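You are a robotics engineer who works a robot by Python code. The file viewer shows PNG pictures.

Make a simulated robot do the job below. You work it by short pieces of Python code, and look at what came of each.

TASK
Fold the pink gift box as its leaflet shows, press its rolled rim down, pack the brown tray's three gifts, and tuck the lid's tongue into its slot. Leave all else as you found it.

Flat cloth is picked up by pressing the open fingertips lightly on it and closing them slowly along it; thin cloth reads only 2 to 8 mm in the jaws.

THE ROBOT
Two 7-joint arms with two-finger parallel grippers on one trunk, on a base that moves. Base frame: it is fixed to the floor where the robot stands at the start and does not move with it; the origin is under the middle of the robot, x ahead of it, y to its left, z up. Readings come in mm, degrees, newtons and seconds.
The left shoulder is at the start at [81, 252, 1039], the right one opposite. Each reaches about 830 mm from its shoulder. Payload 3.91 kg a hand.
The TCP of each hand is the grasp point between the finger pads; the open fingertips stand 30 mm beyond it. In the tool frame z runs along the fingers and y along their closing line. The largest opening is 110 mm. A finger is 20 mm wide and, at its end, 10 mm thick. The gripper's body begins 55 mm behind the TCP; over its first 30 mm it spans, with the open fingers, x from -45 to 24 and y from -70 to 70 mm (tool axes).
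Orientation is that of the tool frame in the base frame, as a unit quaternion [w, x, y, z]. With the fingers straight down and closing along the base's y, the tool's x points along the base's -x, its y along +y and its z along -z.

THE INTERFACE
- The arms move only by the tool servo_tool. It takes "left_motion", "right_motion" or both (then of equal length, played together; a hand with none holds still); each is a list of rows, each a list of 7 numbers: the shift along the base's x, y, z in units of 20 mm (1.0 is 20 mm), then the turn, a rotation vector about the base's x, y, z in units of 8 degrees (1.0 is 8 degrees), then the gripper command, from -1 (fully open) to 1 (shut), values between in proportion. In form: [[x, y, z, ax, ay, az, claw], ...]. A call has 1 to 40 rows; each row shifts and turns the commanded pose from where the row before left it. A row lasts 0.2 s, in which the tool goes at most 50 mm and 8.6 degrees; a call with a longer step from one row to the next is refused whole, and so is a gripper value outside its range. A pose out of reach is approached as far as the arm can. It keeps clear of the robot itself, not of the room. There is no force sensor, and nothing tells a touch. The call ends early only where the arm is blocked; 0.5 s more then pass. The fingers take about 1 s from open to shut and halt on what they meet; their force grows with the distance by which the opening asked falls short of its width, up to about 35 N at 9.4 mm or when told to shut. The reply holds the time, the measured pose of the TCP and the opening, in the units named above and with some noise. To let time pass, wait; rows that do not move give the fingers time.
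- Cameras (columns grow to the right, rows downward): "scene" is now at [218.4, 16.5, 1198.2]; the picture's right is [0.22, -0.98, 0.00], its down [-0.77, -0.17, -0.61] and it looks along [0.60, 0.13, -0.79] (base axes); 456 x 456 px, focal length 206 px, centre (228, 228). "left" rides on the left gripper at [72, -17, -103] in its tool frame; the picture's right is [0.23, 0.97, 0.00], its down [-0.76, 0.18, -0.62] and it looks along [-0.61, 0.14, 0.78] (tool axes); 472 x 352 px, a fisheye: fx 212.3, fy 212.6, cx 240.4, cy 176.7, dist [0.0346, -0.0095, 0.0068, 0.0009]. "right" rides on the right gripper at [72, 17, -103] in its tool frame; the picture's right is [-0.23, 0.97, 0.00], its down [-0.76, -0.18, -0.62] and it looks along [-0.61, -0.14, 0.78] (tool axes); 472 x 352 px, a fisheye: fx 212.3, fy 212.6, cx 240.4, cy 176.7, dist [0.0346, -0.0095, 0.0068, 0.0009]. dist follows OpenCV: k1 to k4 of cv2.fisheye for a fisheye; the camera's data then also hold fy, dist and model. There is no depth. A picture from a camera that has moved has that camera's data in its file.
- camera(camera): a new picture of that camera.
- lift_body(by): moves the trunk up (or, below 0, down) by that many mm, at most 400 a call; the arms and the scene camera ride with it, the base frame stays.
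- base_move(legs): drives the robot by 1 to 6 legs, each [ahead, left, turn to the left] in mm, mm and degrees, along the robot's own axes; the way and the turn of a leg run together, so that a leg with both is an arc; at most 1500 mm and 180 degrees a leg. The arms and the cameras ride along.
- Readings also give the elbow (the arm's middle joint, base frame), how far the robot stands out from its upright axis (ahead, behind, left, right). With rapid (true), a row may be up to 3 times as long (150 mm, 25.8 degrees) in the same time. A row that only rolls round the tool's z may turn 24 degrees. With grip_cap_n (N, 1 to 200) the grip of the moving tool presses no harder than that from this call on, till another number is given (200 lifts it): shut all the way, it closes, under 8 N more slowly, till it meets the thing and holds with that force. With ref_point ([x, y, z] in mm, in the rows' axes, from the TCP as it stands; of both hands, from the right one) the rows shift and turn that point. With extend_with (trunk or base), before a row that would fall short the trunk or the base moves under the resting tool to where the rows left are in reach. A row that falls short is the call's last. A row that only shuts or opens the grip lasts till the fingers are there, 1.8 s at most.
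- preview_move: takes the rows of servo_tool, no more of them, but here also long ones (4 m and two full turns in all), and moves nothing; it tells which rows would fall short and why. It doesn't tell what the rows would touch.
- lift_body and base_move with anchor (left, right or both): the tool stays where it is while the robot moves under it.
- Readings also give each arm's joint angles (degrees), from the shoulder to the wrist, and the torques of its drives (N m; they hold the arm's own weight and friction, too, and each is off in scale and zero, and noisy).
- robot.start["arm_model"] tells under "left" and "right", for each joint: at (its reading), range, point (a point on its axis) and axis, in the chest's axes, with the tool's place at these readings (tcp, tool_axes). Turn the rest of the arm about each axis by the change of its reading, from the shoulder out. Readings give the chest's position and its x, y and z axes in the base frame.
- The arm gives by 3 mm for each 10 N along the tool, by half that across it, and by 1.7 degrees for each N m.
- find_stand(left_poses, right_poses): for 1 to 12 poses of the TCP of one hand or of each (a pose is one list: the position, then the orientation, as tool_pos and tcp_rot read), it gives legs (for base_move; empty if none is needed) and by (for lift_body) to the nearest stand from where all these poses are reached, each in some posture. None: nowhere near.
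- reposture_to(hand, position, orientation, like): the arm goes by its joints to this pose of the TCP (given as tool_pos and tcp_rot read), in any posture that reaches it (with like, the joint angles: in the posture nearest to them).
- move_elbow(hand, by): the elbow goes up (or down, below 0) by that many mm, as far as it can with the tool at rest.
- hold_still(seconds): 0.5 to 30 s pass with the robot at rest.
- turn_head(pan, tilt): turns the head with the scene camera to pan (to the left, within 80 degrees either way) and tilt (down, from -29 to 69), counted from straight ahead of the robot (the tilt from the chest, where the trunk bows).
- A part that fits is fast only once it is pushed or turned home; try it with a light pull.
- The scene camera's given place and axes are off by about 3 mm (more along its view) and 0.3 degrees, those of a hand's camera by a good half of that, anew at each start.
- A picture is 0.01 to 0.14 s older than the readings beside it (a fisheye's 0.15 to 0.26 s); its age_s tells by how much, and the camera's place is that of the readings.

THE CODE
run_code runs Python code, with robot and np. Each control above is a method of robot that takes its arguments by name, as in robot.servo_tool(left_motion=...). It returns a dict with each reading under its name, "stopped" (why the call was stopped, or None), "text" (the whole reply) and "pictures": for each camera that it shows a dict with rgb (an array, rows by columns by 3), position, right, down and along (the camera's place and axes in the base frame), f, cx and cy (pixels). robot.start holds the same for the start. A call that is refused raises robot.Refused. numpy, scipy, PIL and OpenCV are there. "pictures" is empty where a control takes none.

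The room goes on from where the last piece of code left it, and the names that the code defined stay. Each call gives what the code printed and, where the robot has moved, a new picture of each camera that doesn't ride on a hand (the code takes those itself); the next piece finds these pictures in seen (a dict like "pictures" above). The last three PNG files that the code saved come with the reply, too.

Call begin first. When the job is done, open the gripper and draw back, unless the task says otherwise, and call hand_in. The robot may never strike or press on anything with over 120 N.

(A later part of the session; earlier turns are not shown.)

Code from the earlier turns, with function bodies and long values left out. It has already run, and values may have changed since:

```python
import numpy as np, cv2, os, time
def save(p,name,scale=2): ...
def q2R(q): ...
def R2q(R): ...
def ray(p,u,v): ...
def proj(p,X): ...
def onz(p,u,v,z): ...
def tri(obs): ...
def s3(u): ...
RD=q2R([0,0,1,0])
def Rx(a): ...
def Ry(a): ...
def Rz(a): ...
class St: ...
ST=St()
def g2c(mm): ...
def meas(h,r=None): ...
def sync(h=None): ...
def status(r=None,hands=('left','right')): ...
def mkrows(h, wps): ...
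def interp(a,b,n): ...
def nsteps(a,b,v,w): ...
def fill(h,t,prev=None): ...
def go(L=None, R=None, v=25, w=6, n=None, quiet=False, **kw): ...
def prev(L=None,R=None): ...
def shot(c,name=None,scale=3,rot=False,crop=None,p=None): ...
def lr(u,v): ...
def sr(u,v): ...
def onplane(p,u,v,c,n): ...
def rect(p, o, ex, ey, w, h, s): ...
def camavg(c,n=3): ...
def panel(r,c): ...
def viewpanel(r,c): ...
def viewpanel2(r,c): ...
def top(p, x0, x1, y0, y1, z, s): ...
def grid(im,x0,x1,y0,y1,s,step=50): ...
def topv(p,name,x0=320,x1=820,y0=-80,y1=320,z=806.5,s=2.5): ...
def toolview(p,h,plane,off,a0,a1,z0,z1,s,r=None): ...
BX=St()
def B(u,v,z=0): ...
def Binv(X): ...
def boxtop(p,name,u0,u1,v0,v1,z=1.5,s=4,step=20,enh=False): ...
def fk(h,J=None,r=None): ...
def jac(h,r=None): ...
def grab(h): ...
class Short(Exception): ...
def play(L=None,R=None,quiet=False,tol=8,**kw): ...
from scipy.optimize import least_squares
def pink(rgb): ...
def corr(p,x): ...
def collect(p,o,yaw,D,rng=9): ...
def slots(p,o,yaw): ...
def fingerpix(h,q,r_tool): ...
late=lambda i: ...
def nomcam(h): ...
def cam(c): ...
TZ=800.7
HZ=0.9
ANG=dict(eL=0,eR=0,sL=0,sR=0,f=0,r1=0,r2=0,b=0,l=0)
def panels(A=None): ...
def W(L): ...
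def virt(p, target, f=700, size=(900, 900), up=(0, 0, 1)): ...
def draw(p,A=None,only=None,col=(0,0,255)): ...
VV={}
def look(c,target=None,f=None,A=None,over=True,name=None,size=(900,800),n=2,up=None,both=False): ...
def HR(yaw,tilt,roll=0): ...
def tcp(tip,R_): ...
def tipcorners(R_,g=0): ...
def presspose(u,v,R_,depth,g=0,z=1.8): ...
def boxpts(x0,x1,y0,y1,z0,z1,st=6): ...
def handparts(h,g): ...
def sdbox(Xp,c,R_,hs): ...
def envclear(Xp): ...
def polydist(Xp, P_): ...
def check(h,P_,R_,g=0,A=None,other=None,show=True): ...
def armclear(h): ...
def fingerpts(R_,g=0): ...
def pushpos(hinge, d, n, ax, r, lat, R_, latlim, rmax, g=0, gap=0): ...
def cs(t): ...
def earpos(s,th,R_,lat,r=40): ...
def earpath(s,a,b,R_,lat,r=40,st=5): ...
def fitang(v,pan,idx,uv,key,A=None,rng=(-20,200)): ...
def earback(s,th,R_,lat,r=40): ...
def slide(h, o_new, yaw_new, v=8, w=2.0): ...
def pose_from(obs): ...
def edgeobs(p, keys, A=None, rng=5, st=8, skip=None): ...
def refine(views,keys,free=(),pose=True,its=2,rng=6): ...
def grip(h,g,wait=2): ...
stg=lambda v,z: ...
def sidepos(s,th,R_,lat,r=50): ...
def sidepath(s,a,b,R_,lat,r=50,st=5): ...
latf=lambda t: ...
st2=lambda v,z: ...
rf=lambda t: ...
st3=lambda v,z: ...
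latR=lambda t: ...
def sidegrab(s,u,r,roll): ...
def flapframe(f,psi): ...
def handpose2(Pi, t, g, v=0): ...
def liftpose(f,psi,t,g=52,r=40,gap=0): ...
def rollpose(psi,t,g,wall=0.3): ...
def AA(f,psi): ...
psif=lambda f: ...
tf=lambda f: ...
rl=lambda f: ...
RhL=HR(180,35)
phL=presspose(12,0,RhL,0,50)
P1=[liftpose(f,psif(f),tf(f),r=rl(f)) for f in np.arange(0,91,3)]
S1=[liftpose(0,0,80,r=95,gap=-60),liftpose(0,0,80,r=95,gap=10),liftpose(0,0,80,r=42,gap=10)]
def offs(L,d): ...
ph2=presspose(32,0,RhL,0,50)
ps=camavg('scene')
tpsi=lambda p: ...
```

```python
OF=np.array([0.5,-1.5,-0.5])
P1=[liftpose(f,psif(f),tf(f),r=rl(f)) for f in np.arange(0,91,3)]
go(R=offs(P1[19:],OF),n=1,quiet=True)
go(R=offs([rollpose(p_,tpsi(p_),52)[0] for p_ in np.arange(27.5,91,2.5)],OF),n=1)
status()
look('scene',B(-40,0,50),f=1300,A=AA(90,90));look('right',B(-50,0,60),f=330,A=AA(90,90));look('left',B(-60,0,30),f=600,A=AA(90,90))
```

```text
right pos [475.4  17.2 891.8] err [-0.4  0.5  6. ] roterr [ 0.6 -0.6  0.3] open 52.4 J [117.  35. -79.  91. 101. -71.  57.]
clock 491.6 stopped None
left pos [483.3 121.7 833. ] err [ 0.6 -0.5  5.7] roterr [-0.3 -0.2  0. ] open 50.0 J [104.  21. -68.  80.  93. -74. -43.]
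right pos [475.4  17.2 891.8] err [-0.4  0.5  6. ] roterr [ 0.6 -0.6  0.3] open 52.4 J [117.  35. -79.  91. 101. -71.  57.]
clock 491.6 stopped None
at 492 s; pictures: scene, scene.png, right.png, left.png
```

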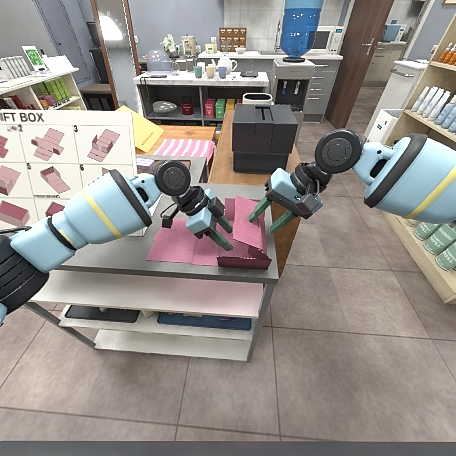

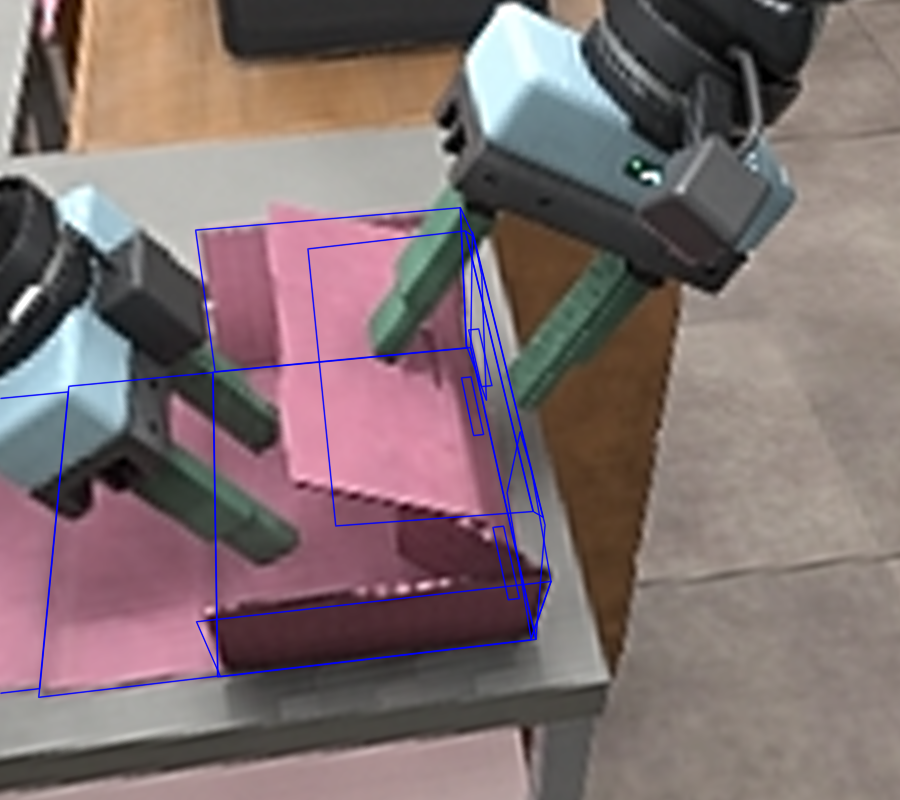

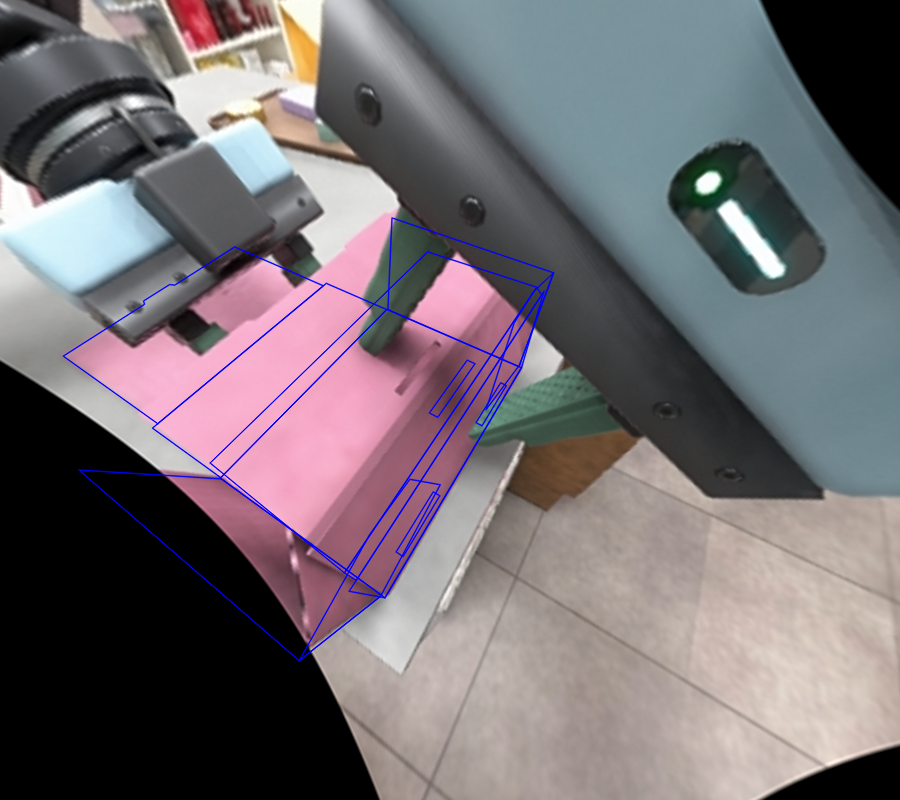

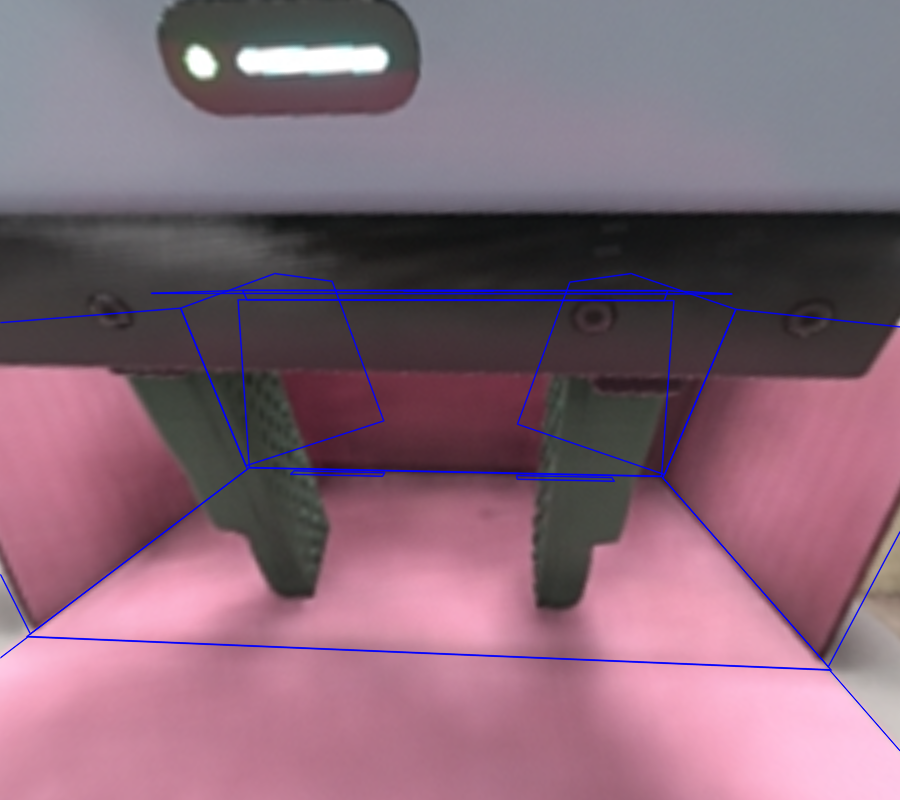

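```python
look('scene',B(-40,0,50),f=1900,over=False);look('right',B(-45,45,55),f=560,over=False)
print(ST.last['right_joint torques'])
v=VV['scene']
print(fitang(VV['right'],'f',1,(0,0),'f'))
```

```text
[13.91, 0.56, 2.03, 1.97, -0.37, -0.09, 0.08]
(163.25, 687.9)
at 492 s; pictures: scene.png, right.png
```

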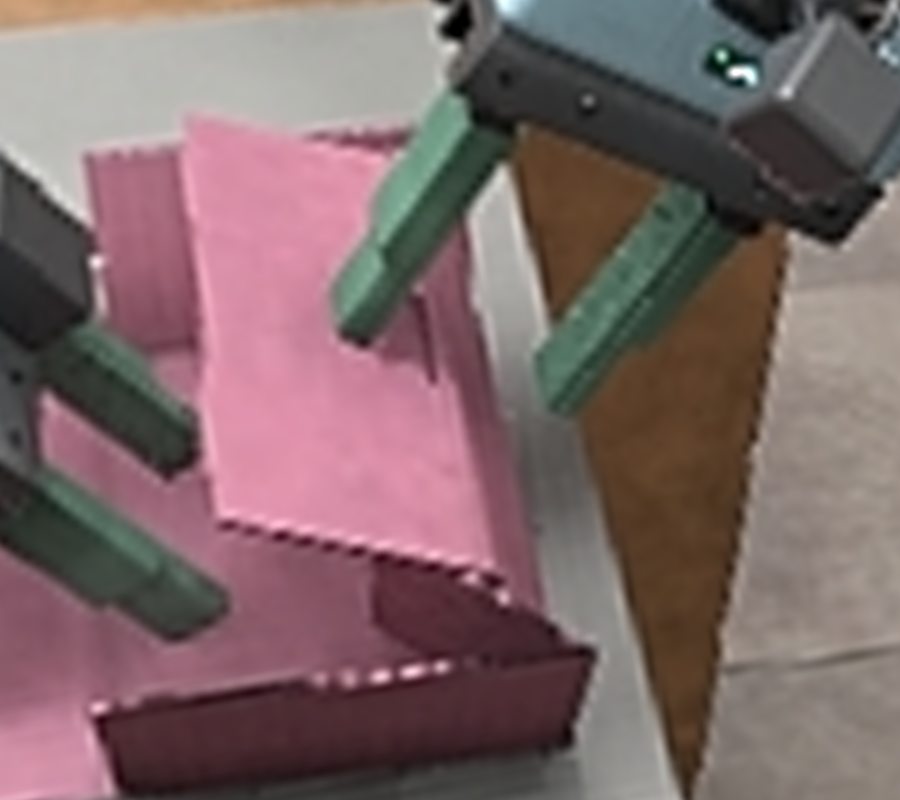

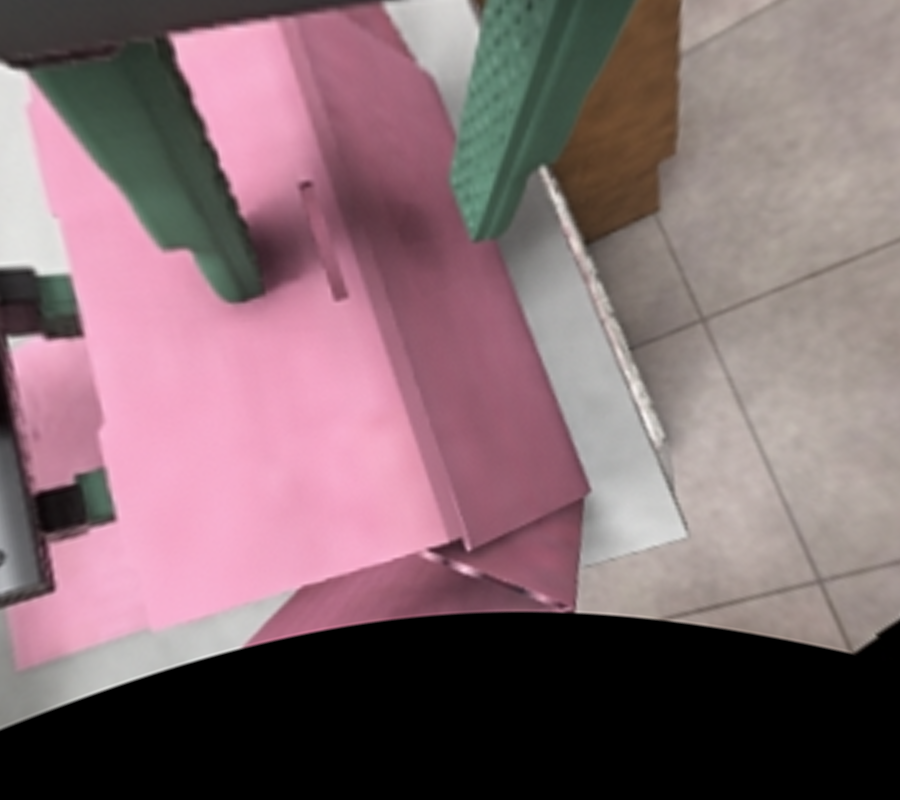

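```python
go(R=offs([rollpose(p_,tpsi(p_),52)[0] for p_ in np.arange(85,26,-5)]+P1[::-1][:13:2],OF),n=1)
ST.last=robot.hold_still(seconds=0.5)
ps=camavg('scene'); refine([ps],[('b',[0,2]),('l',[0,1,5,6])])
A_=dict(f=80,r1=15,r2=15,eL=92,eR=92)
look('scene',B(-40,0,50),f=1600,A=A_,both=True,size=(700,800));look('right',B(-50,0,60),f=330,A=A_);look('left',B(-60,0,30),f=600,A=A_)
```

```text
right pos [468.8 -81.4 878.2] err [0.5 1.3 0.8] roterr [-0.1 -0.3 -0.3] open 52.1 J [ 85.  51. -52.  88. 136. -60.  14.]
clock 495.9 stopped None
refined [479.5  72.6  85.7] n 36 rms 0.18
at 496 s; pictures: scene, scene.png, right.png, left.png
```

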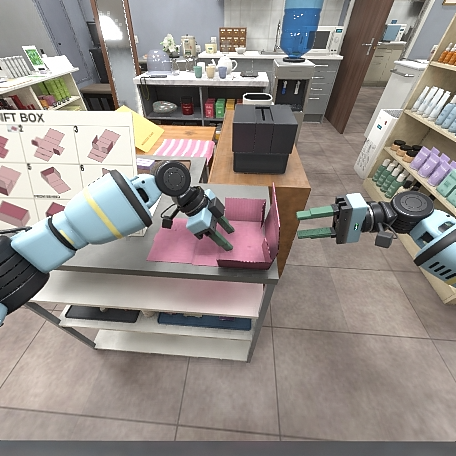

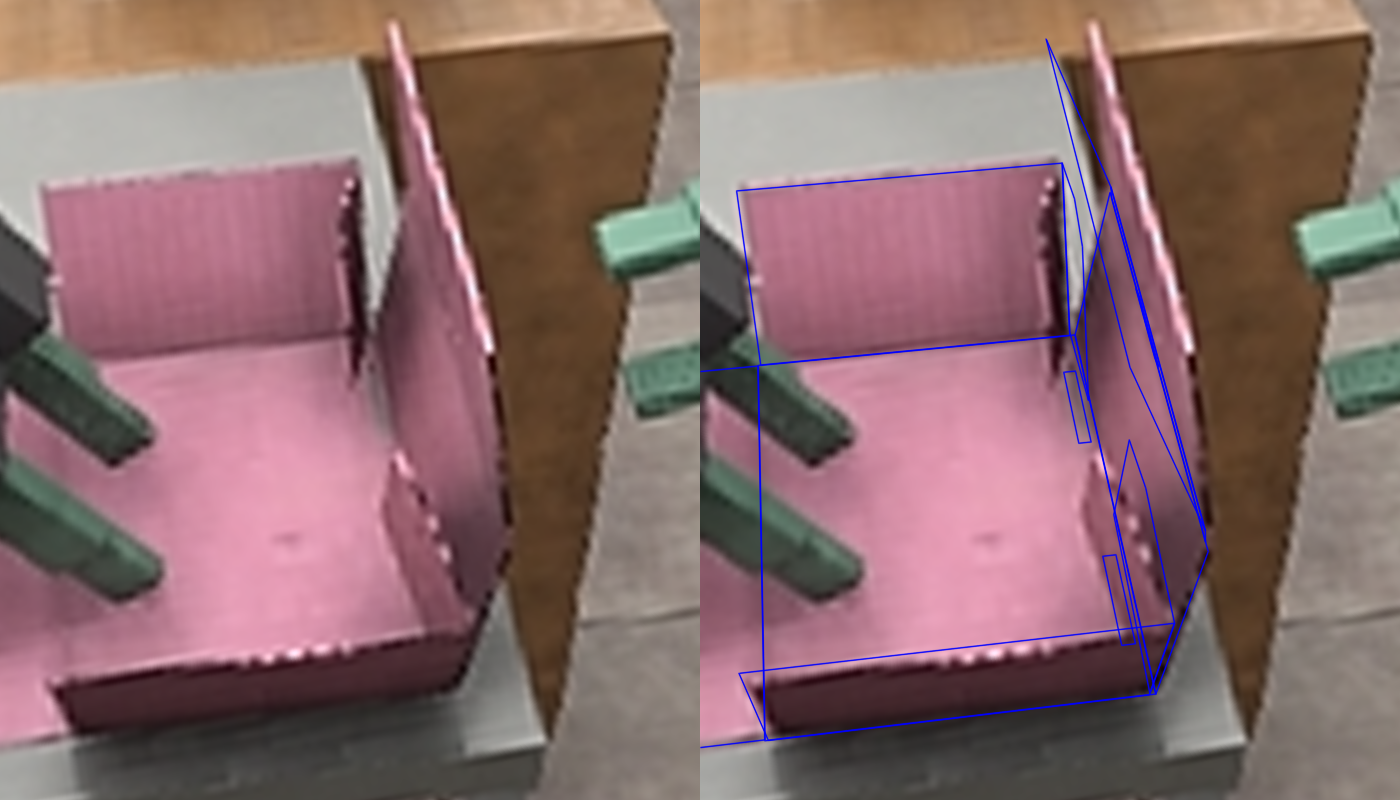

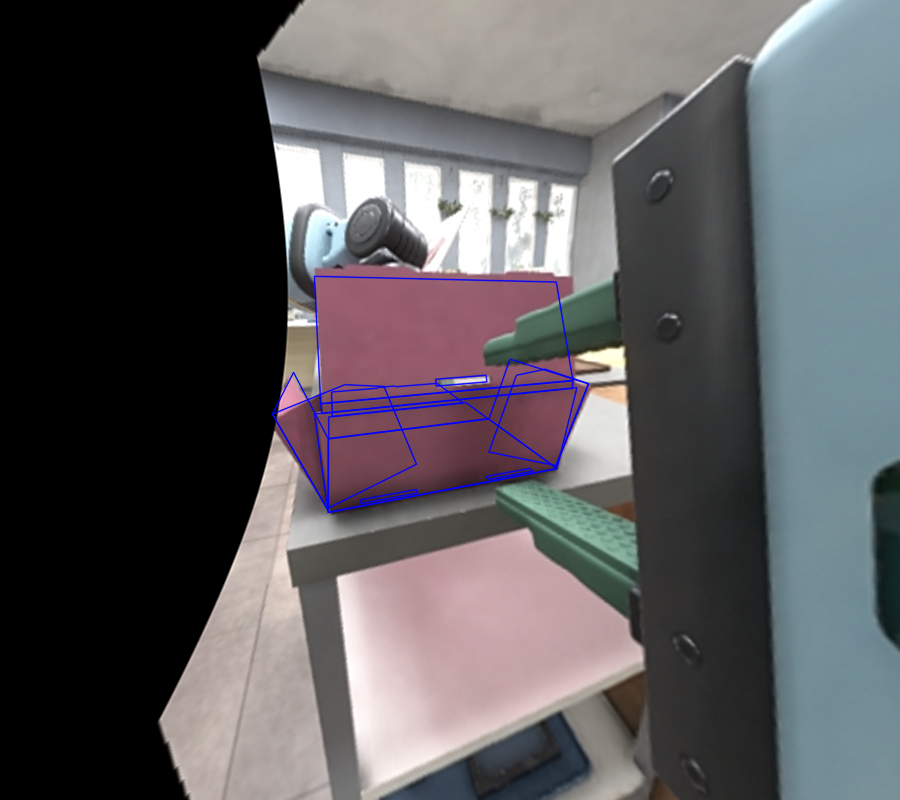

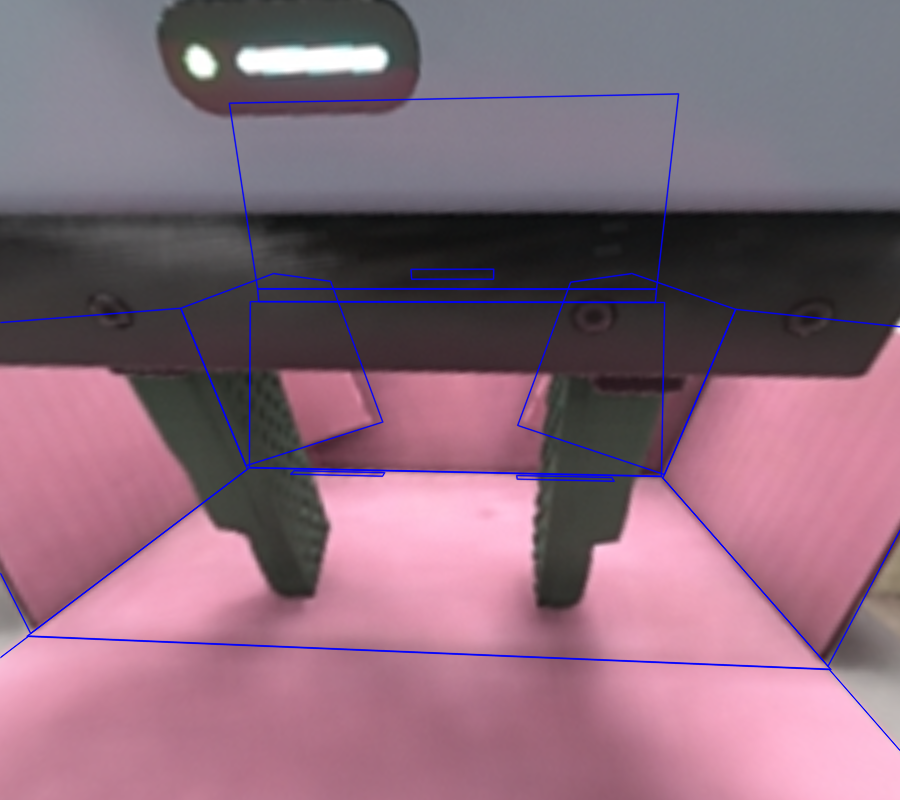

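```python
def fitpts(obs,keys,pose=False,A=None):
    # obs: (view,pixel,panel,index); key 'psi' sets both rim creases
    def mk(x):
        A_=dict(A or {})
        for k,v_ in zip(keys,x):
            if k=='psi': A_['r1']=A_['r2']=v_/2
            else: A_[k]=v_
        return A_
    x0=[ANG['r1']+ANG['r2'] if k=='psi' else ANG[k] for k in keys]+(list(BX.o[:2])+[BX.yaw] if pose else [])
    def res(x):
        PN=panels(mk(x)); o=np.array([x[-3],x[-2],TZ]) if pose else BX.o; yw=x[-1] if pose else BX.yaw
        return np.concatenate([(proj(v,o+Rz(yw)@PN[k][i])-uv)*np.linalg.norm(o-v['position'])/v['f'] for v,uv,k,i in obs])
    s=least_squares(res,x0); ANG.update({k:float(v_) for k,v_ in mk(s.x).items()})
    if pose: BX.o=np.array([s.x[-3],s.x[-2],TZ]); BX.yaw=float(s.x[-1])
    print(dict(zip(keys,np.round(s.x,1).tolist())),s.x[len(keys):],'res mm',s.fun)
ANG.update(f=80,r1=8,r2=8,eL=100,eR=100)
v=VV['scene']
fitpts([(v,(391,24),'r2',2),(v,(490,355),'r2',1),(v,(507,550),'f',1),(v,(400,455),'eL',3),(v,(383,512),'eL',4),(v,(352,385),'eR',4),(VV['right'],(316,270),'r2',1)],['f','psi','eL','eR'])
q=VV['right_raw']; print(onz(VV['right'],290,552,TZ),onz(VV['right'],620,481,TZ),onz(VV['scene'],541,742,TZ),onz(VV['scene'],357,58,TZ))
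h2,d,n=flapframe(ANG['f'],2*ANG['r1']); tq=90-(ANG['f']+2*ANG['r1'])
def flappinch(f,psi,g,r=45):
    h2,d,n=flapframe(f,psi); c=h2+r*d; R_=HR(0,90-f-psi,90); return (tcp(B(c[0],0,c[1]),R_),R_,g)
Pf=flappinch(ANG['f'],2*ANG['r1'],30)
check('right',*Pf,other=tuple(ST.cmd['left']))
prev(R=[(Pf[0]+[0,-110,30],HR(0,30,90)),(Pf[0]+[0,0,45],Pf[1]),Pf,flappinch(40,5,0),flappinch(-15,0,0)])
```

```text
{'f': 79.0, 'psi': 19.9, 'eL': 101.0, 'eR': 104.0} [] res mm [-0.1  0.9 -1.1 -0.9  1.7  0.4 -0.8 -3.1  0.7  2.8 -0.   5.6 -3.5 -2.6]
[373.   -8.5 800.7] [586.3 -26.3 800.7] [371.4  -2.9 800.7] [743.  -29.  800.7]
tip:table 112.7 [('r2', 14.1)] | fing:table 141.7 [('r2', 16.1)] | body:table 190.0 [] | cam:table 236.3 [] | wrist:table 249.0 [] | other 79.7
every row is in reach
at 496 s; pictures: scene
```

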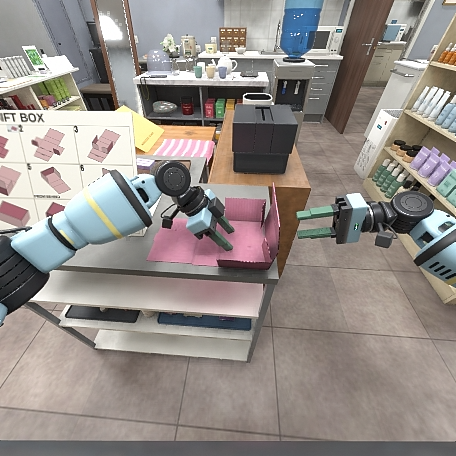

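```python
go(R=[(Pf[0]+[0,-110,30],HR(0,30,90),30),(Pf[0]-Pf[1][:,2]*45+[0,-30,5],Pf[1],30),(Pf[0]-Pf[1][:,2]*45,Pf[1],30)],v=16,quiet=True)
go(R=Pf,v=8,L=(ph2+[0,0,8],))
grip('right',0); print(meas('right')[2])
slide('right',BX.o[:2]+[-1.3,-18],BX.yaw,v=4)
ph2=presspose(32,0,RhL,0,50)
go(L=(ph2+[0,0,8],),v=8,quiet=True)
ps=camavg('scene'); KB=[('b',[0,2]),('l',[0,1,5,6])]; refine([ps],KB)
ph2=presspose(32,0,RhL,0,50)
go(L=[(ph2+[0,0,6],),(ph2-[0,0,5],)],v=4)
look('scene',B(-40,0,50),f=1300)
```

```text
left pos [482.8 121.4 839.6] err [ 0.1 -0.8 -1.2] roterr [ 0.3 -0.1 -0. ] open 50.0 J [104.  21. -68.  80.  93. -74. -42.]
right pos [474.7  11.  948.3] err [-0.1  0.7  1.4] roterr [ 0.1 -0.2  0. ] open 29.9 J [ 137.   17.  -94.   78.   98. -100.   64.]
clock 502.4 stopped None
0.7
right pos [474.6  -7.2 948.4] err [1.1 0.5 1.5] roterr [ 0.1 -0.2  0. ] open 0.7 J [ 137.   20.  -94.   80.   98. -101.   63.]
clock 504.7 stopped None
refined [478.6  54.9  85.7] n 39 rms 0.22
left pos [483.2 102.4 831.9] err [ 0.9 -1.5  4.1] roterr [-0.2 -0.  -0.2] open 50.0 J [104.  19. -68.  78.  92. -73. -42.]
clock 506.6 stopped None
at 507 s; pictures: scene, scene.png
```

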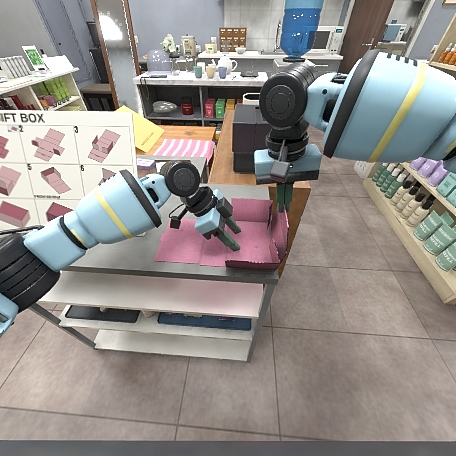

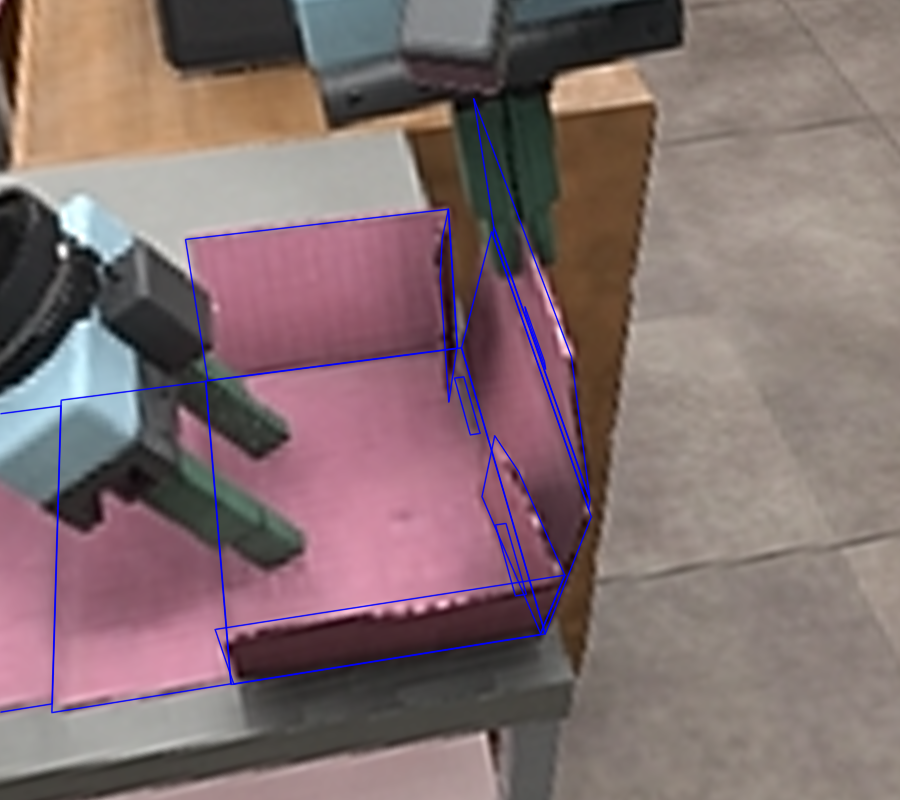

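```python
grip('right',8)
pso=lambda f: np.interp(f,[-12,60,79],[0,5,19.9])
go(R=[flappinch(f,pso(f),8) for f in np.arange(77,-12.1,-3)],v=12,w=5)
look('scene',B(-70,0,20),f=1200,A=dict(f=-9,r1=0,r2=0),name='a')
ST.last=robot.hold_still(seconds=12)
go(R=[flappinch(f,3,8) for f in (-6,0,3)],v=12,w=5,quiet=True)
grip('right',40)
c=ST.cmd['right']; go(R=(c[0]-c[1][:,2]*50,),v=14)
ps=camavg('scene'); ANG.update(f=2,r1=2,r2=2)
look('scene',B(-70,0,20),f=1200);look('right',B(-80,0,20),f=400)
```

```text
right pos [ 462.9 -149.5  777.6] err [-0.4  1.2  1.4] roterr [-0.1 -0.2 -0.1] open 7.6 J [ 69.  40. -40.  59. 155. -83. -16.]
clock 515.8 stopped None
right pos [ 459.  -200.8  817.7] err [-0.5  1.2 -0.9] roterr [-0.1 -0.3 -0.4] open 39.6 J [ 70.  49. -34.  68. 141. -82.  -2.]
clock 531.4 stopped None
at 531 s; pictures: scene, a.png, scene.png, right.png
```

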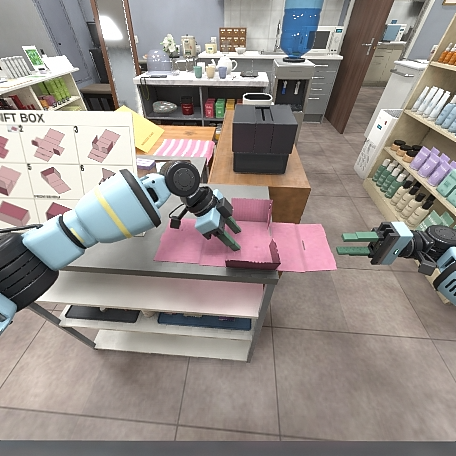

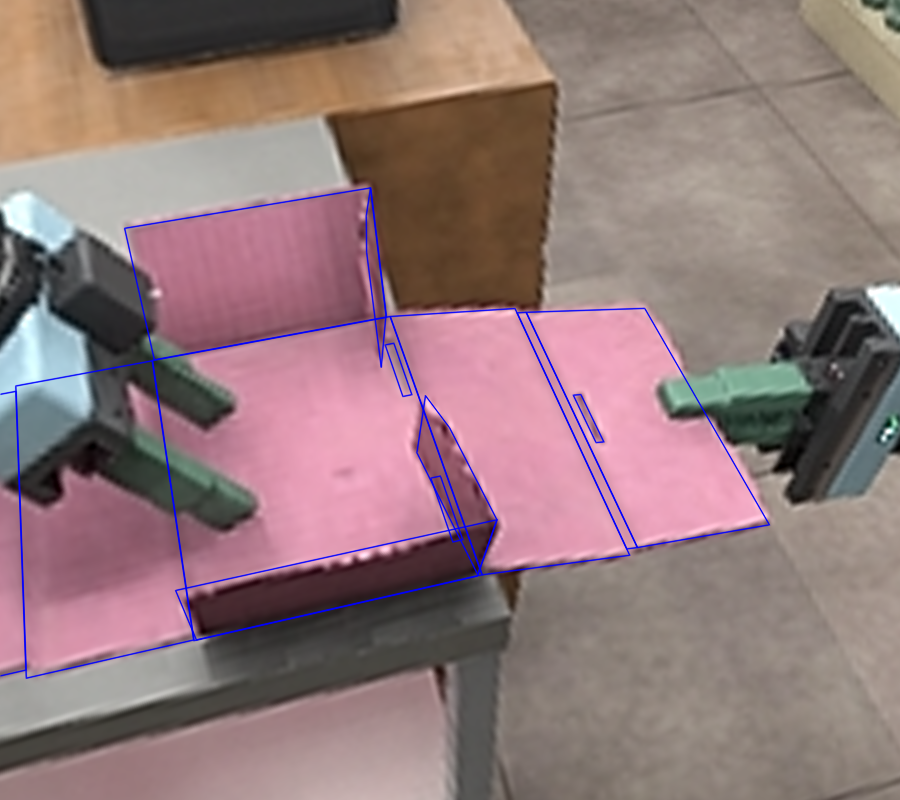

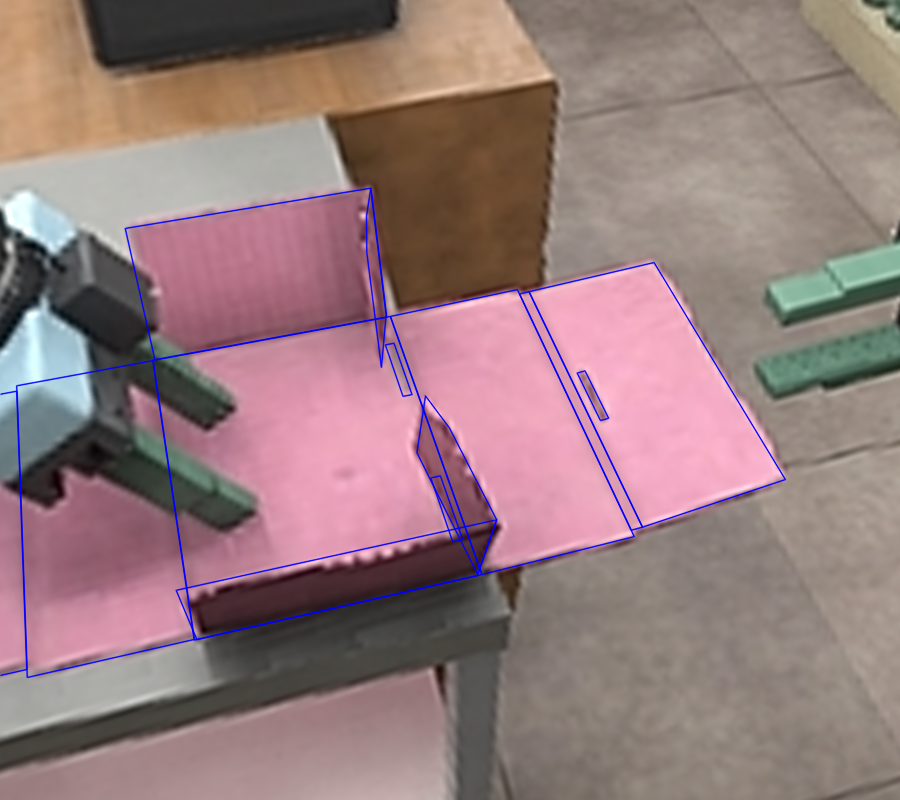

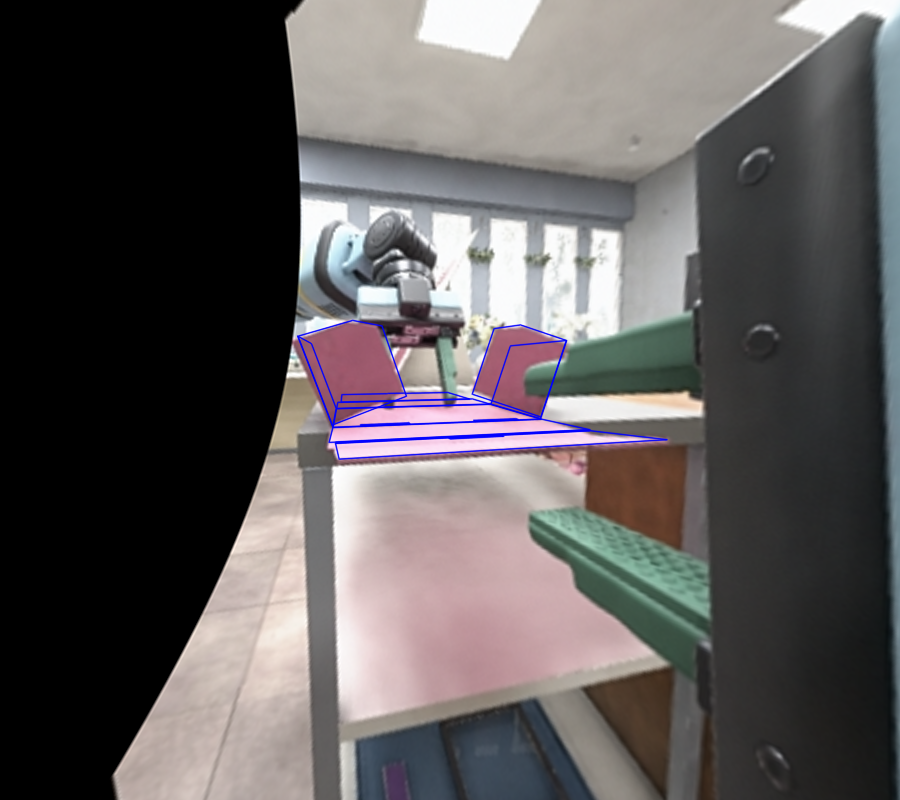

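```python
def pframe(key,A):
    A=dict(ANG,**A); s=1 if key[1]=='L' else -1; Rs=Rx(s*A['s'+key[1]]); h=np.array([0,s*82,HZ])
    if key[0]=='s': return h,np.array([1.,0,0]),Rs@[0,s,0],Rs@[0,0,1],(-59,55,0,67.8)
    Re=Rs@Ry(A[key]); return h+[-59,0,0],Re@[-1,0,0],Rs@[0,s,0],Re@[0,0,1],(0,59.7,1.5,67.5)
def pushgen(key,th,a,b,sgn,R_,gap=0,A=None):
    o,ea,eb,n,lim=pframe(key,dict(A or {},**{key:th})); n=n*sgn
    F=fingerpts(R_); pa=F@ea+a; pb=F@eb+b
    m=(pa>=lim[0])&(pa<=lim[1])&(pb>=lim[2])&(pb<=lim[3])
    s=(F[m]@n).max()+0.8+gap
    return (tcp(B(*(o+a*ea+b*eb-n*s)),R_),R_,0)
def arc(key,t0,t1,a,b,sgn,R_,st=5,A=None): return [pushgen(key,t,a,b,sgn,R_,A=A) for t in np.linspace(t0,t1,int(abs(t1-t0)/st)+1)]
def up(P,dz): return (P[0]+[0,0,dz],P[1],P[2])
Rfar=Rz(BX.yaw)@Rx(-12)@Ry(-5)@RD; Rnear=HR(0,5)
HL=tuple(ST.cmd['left'])
for sd,R_ in (('R',Rfar),('L',Rnear)):
    e='e'+sd; s='s'+sd
    a1=arc(e,118,-3,42,42,-1,R_); a2=arc(s,60,116,-28,46,1,R_); a3=arc(e,-5,125,44,42,1,R_,A={s:88})
    prev(R=[up(a1[0],70)]+a1[::6]+[up(a1[-1],60),up(a2[0],60)]+a2[::4]+[a2[-1]]+a3[::6]+[a3[-1]])
    check('right',*a1[0],other=HL); check('right',*a1[-1],A={e:-3},other=HL)
    check('right',*a2[0],A={e:10},other=HL); check('right',*a2[-1],A={e:10,s:116},other=HL); check('left',*HL,A={e:10,s:116})
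    check('right',*a3[0],A={e:10,s:88},other=HL); check('right',*a3[-1],A={e:125,s:88},other=HL)
```

```text
every row is in reach
tip:table 46.0 [('eR', 15.0), ('sR', 15.7)] | fing:table 74.4 [('eR', 14.0), ('sR', 28.4)] | body:table 115.5 [] | cam:table 162.1 [] | wrist:table 176.9 [] | other 37.3
tip:table 49.5 [('eR', -0.1)] | fing:table 76.0 [('eR', 14.0)] | body:table 115.3 [] | cam:table 190.6 [] | wrist:table 176.7 [] | other 110.5
tip:table 18.2 [('sR', 22.0), ('eR', 29.2)] | fing:table 46.6 [('sR', 10.1), ('eR', 19.0)] | body:table 87.7 [] | cam:table 137.5 [] | wrist:table 149.1 [] | other 55.6
tip:table 44.0 [('sR', -0.1), ('eR', 19.2)] | fing:table 72.4 [('sR', 9.7), ('eR', 20.3)] | body:table 113.5 [] | cam:table 162.3 [] | wrist:table 174.9 [] | other 44.5
tip:table -3.2 [('base', -0.9), ('b', 11.3)] | fing:table 21.4 [('sR', 12.8), ('base', 19.6)] | body:table 57.8 [('sR', 21.2)] | cam:table 45.8 [] | wrist:table 95.4 []
tip:table 48.4 [('eR', 14.1)] | fing:table 74.9 [('eR', 10.1)] | body:table 114.2 [] | cam:table 189.5 [] | wrist:table 175.6 [] | other 111.9
tip:table 41.5 [('eR', -0.1)] | fing:table 69.9 [('eR', 8.5)] | body:table 111.7 [] | cam:table 165.0 [] | wrist:table 172.4 [] | other 58.2
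every row is in reach
tip:table 48.3 [('sL', 15.9), ('eL', 17.2)] | fing:table 78.2 [('eL', 16.6), ('sL', 22.4)] | body:table 131.6 [] | cam:table 172.6 [] | wrist:table 185.3 [] | other 44.2
tip:table 51.2 [('eL', -0.1)] | fing:table 79.4 [('eL', 9.1)] | body:table 131.3 [] | cam:table 198.2 [] | wrist:table 186.3 [] | other 114.7
tip:table 30.5 [('sL', 17.9), ('eL', 25.8)] | fing:table 56.6 [('sL', 12.1), ('eL', 20.9)] | body:table 108.5 [] | cam:table 153.8 [] | wrist:table 163.0 [] | other 62.9
tip:table 45.8 [('sL', -0.1), ('eL', 19.9)] | fing:table 75.7 [('sL', 13.8), ('eL', 22.6)] | body:table 129.2 [] | cam:table 172.0 [] | wrist:table 183.3 [] | other 49.8
tip:table -3.2 [('base', -0.9), ('b', 11.3)] | fing:table 21.4 [('sL', 13.0), ('base', 19.6)] | body:table 57.8 [('sL', 21.4)] | cam:table 45.8 [] | wrist:table 95.4 []
tip:table 50.4 [('eL', 10.6)] | fing:table 78.5 [('eL', 7.8)] | body:table 130.3 [] | cam:table 197.3 [] | wrist:table 185.3 [] | other 117.1
tip:table 43.6 [('eL', -0.1)] | fing:table 73.4 [('eL', 4.7)] | body:table 127.5 [] | cam:table 174.8 [] | wrist:table 182.6 [] | other 63.0
at 531 s; pictures: scene
```

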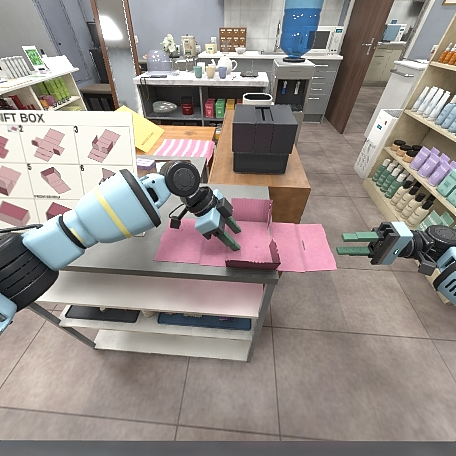

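```python
def pathclear(h,wps,other=None,A=None,st=10):
    a=tuple(ST.cmd[h]); best=(1e9,None); be=(1e9,None); bo=1e9
    for i,t in enumerate(wps):
        b=fill(h,t,a)
        for P_,R_,g in interp(a,b,nsteps(a,b,st,10)):
            o=check(h,P_,R_,g,A=A,other=other,show=False)
            for k,v_ in o.items():
                if k=='other': bo=min(bo,v_); continue
                if v_[0][0]<be[0]: be=(v_[0][0],k,v_[0][1],i)
                if v_[1] and v_[1][0][1]<best[0]: best=(v_[1][0][1],k,v_[1][0][0],i)
        a=b
    print('path: box',best,'env',be,'other',bo); return min(best[0],be[0],bo)
a1=arc('eL',118,-3,42,42,-1,Rnear)
app=[([440,-130,930],HR(0,40,45),0),up(a1[0],70),a1[0]]
assert pathclear('right',app,HL)>5
go(R=app[:2],v=20,quiet=True); go(R=app[2],v=10,quiet=True)
go(R=a1,v=7); ST.last=robot.hold_still(seconds=4)
go(R=arc('eL',0,30,42,42,-1,Rnear,10),v=8,quiet=True); ANG['eL']=10
a1=arc('eR',118,-3,42,42,-1,Rfar)
app=[up(ST.cmd['right'],55),up(a1[0],60),a1[0]]
assert pathclear('right',app,HL)>5
go(R=app[:2],v=20,quiet=True); go(R=app[2],v=10,quiet=True)
go(R=a1,v=7); ST.last=robot.hold_still(seconds=4)
go(R=arc('eR',0,30,42,42,-1,Rfar,10),v=8,quiet=True); ANG['eR']=10
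go(R=up(ST.cmd['right'],55),v=14)
look('scene',B(-60,0,30),f=1200);look('right',B(-80,0,20),f=330)
```

```text
path: box (15.9, 'tip', 'sL', 2) env (48.3, 'tip', 'table', 2) other 44.2
right pos [383.7 -42.2 874.1] err [0.  0.2 0.2] roterr [ 0.2 -0.2  0.2] open 0.0 J [116.  40. -77. 111.  89. -95. -16.]
clock 543.2 stopped None
path: box (14.0, 'fing', 'eR', 2) env (46.0, 'tip', 'table', 2) other 37.3
right pos [552.6 -53.5 872.2] err [-0.7  1.5 -0.7] roterr [ 0.1 -0.   0.3] open 0.0 J [119.  28. -79.  77.  78. -86. -39.]
clock 558.4 stopped None
right pos [528.9 -40.7 936.9] err [-1.3 -0.3  0.7] roterr [0.2 0.  0.3] open 0.0 J [124.  28. -76.  82.  81. -92. -34.]
clock 565.4 stopped None
at 565 s; pictures: scene, scene.png, right.png
```

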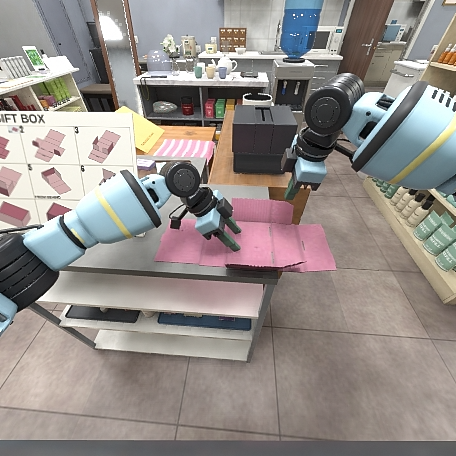

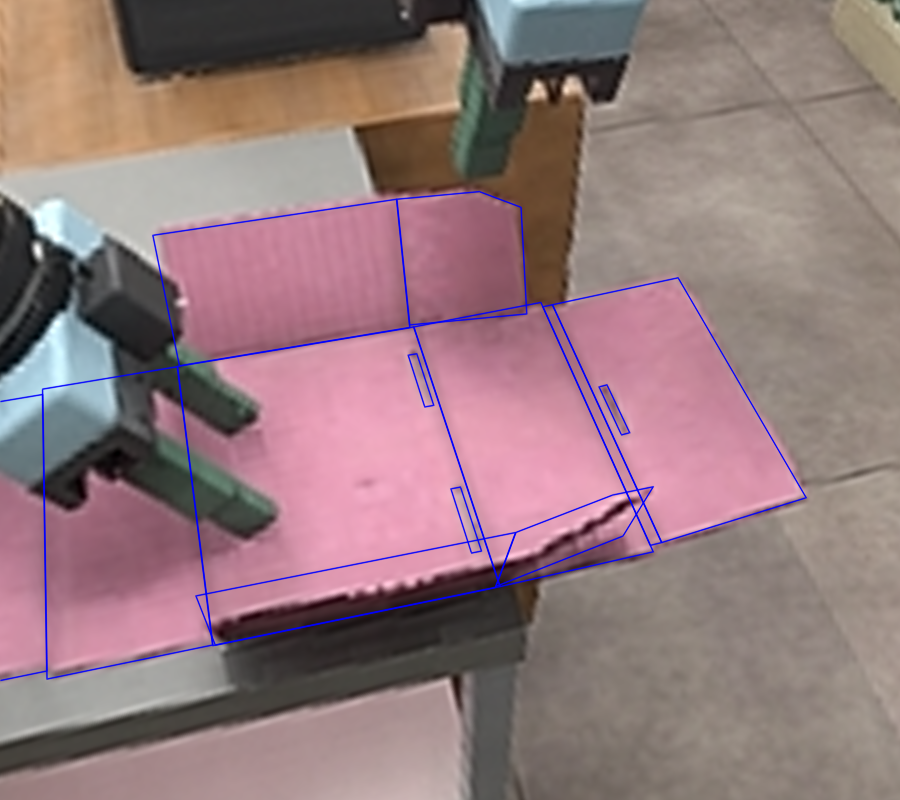

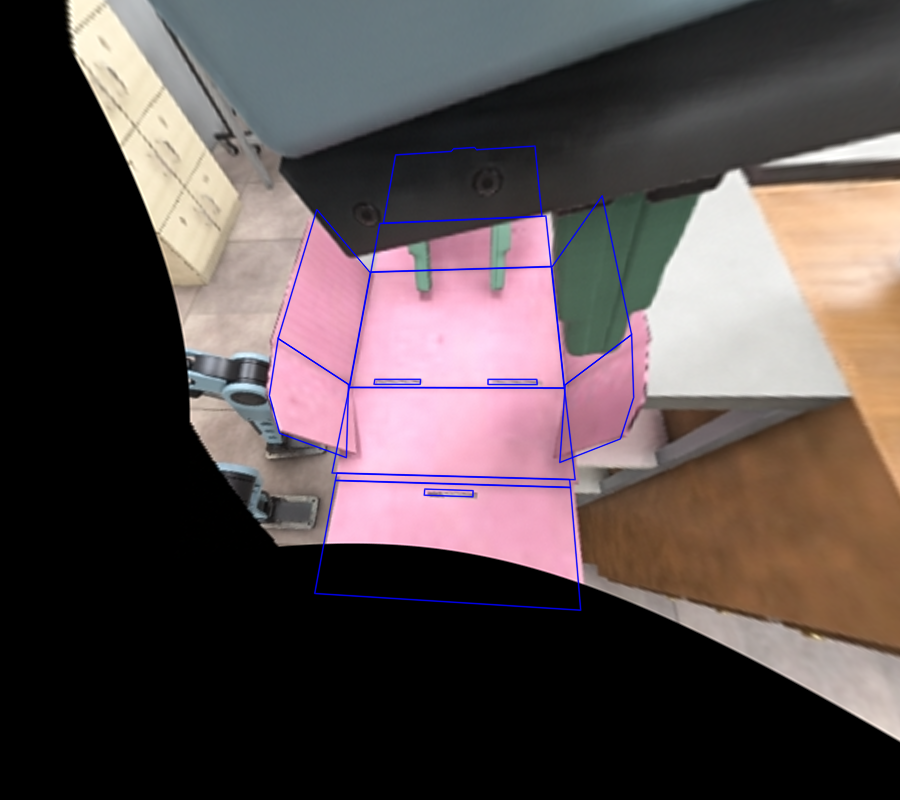

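```python
ANG.update(sL=64,sR=64,eL=14,eR=14)
a2=arc('sR',55,114,-28,46,1,Rfar)
out_=-Rz(BX.yaw)[:,1]*14
s0=(a2[0][0]+out_,Rfar,0)
app=[up(s0,75),s0,a2[0]]
assert pathclear('right',app,HL)>3
go(R=app[0],v=16,quiet=True); go(R=app[1:],v=10,quiet=True)
go(R=a2,v=6)
look('right',B(-60,-40,20),f=330,A=dict(sR=114),name='a')
ST.last=robot.hold_still(seconds=20)
go(R=arc('sR',110,70,-28,46,1,Rfar),v=8,quiet=True); ANG['sR']=89
look('left',B(0,-40,30),f=400);look('right',B(-60,-40,20),f=330)
```

```text
path: box (7.4, 'fing', 'sR', 2) env (10.0, 'tip', 'table', 1) other 56.4
right pos [543.5  19.4 877.9] err [0.4 0.  0.7] roterr [ 0.4 -0.1  0.3] open 0.0 J [120.  20. -80.  75.  77. -87. -32.]
clock 574.3 stopped None
at 597 s; pictures: scene, a.png, left.png, right.png
```

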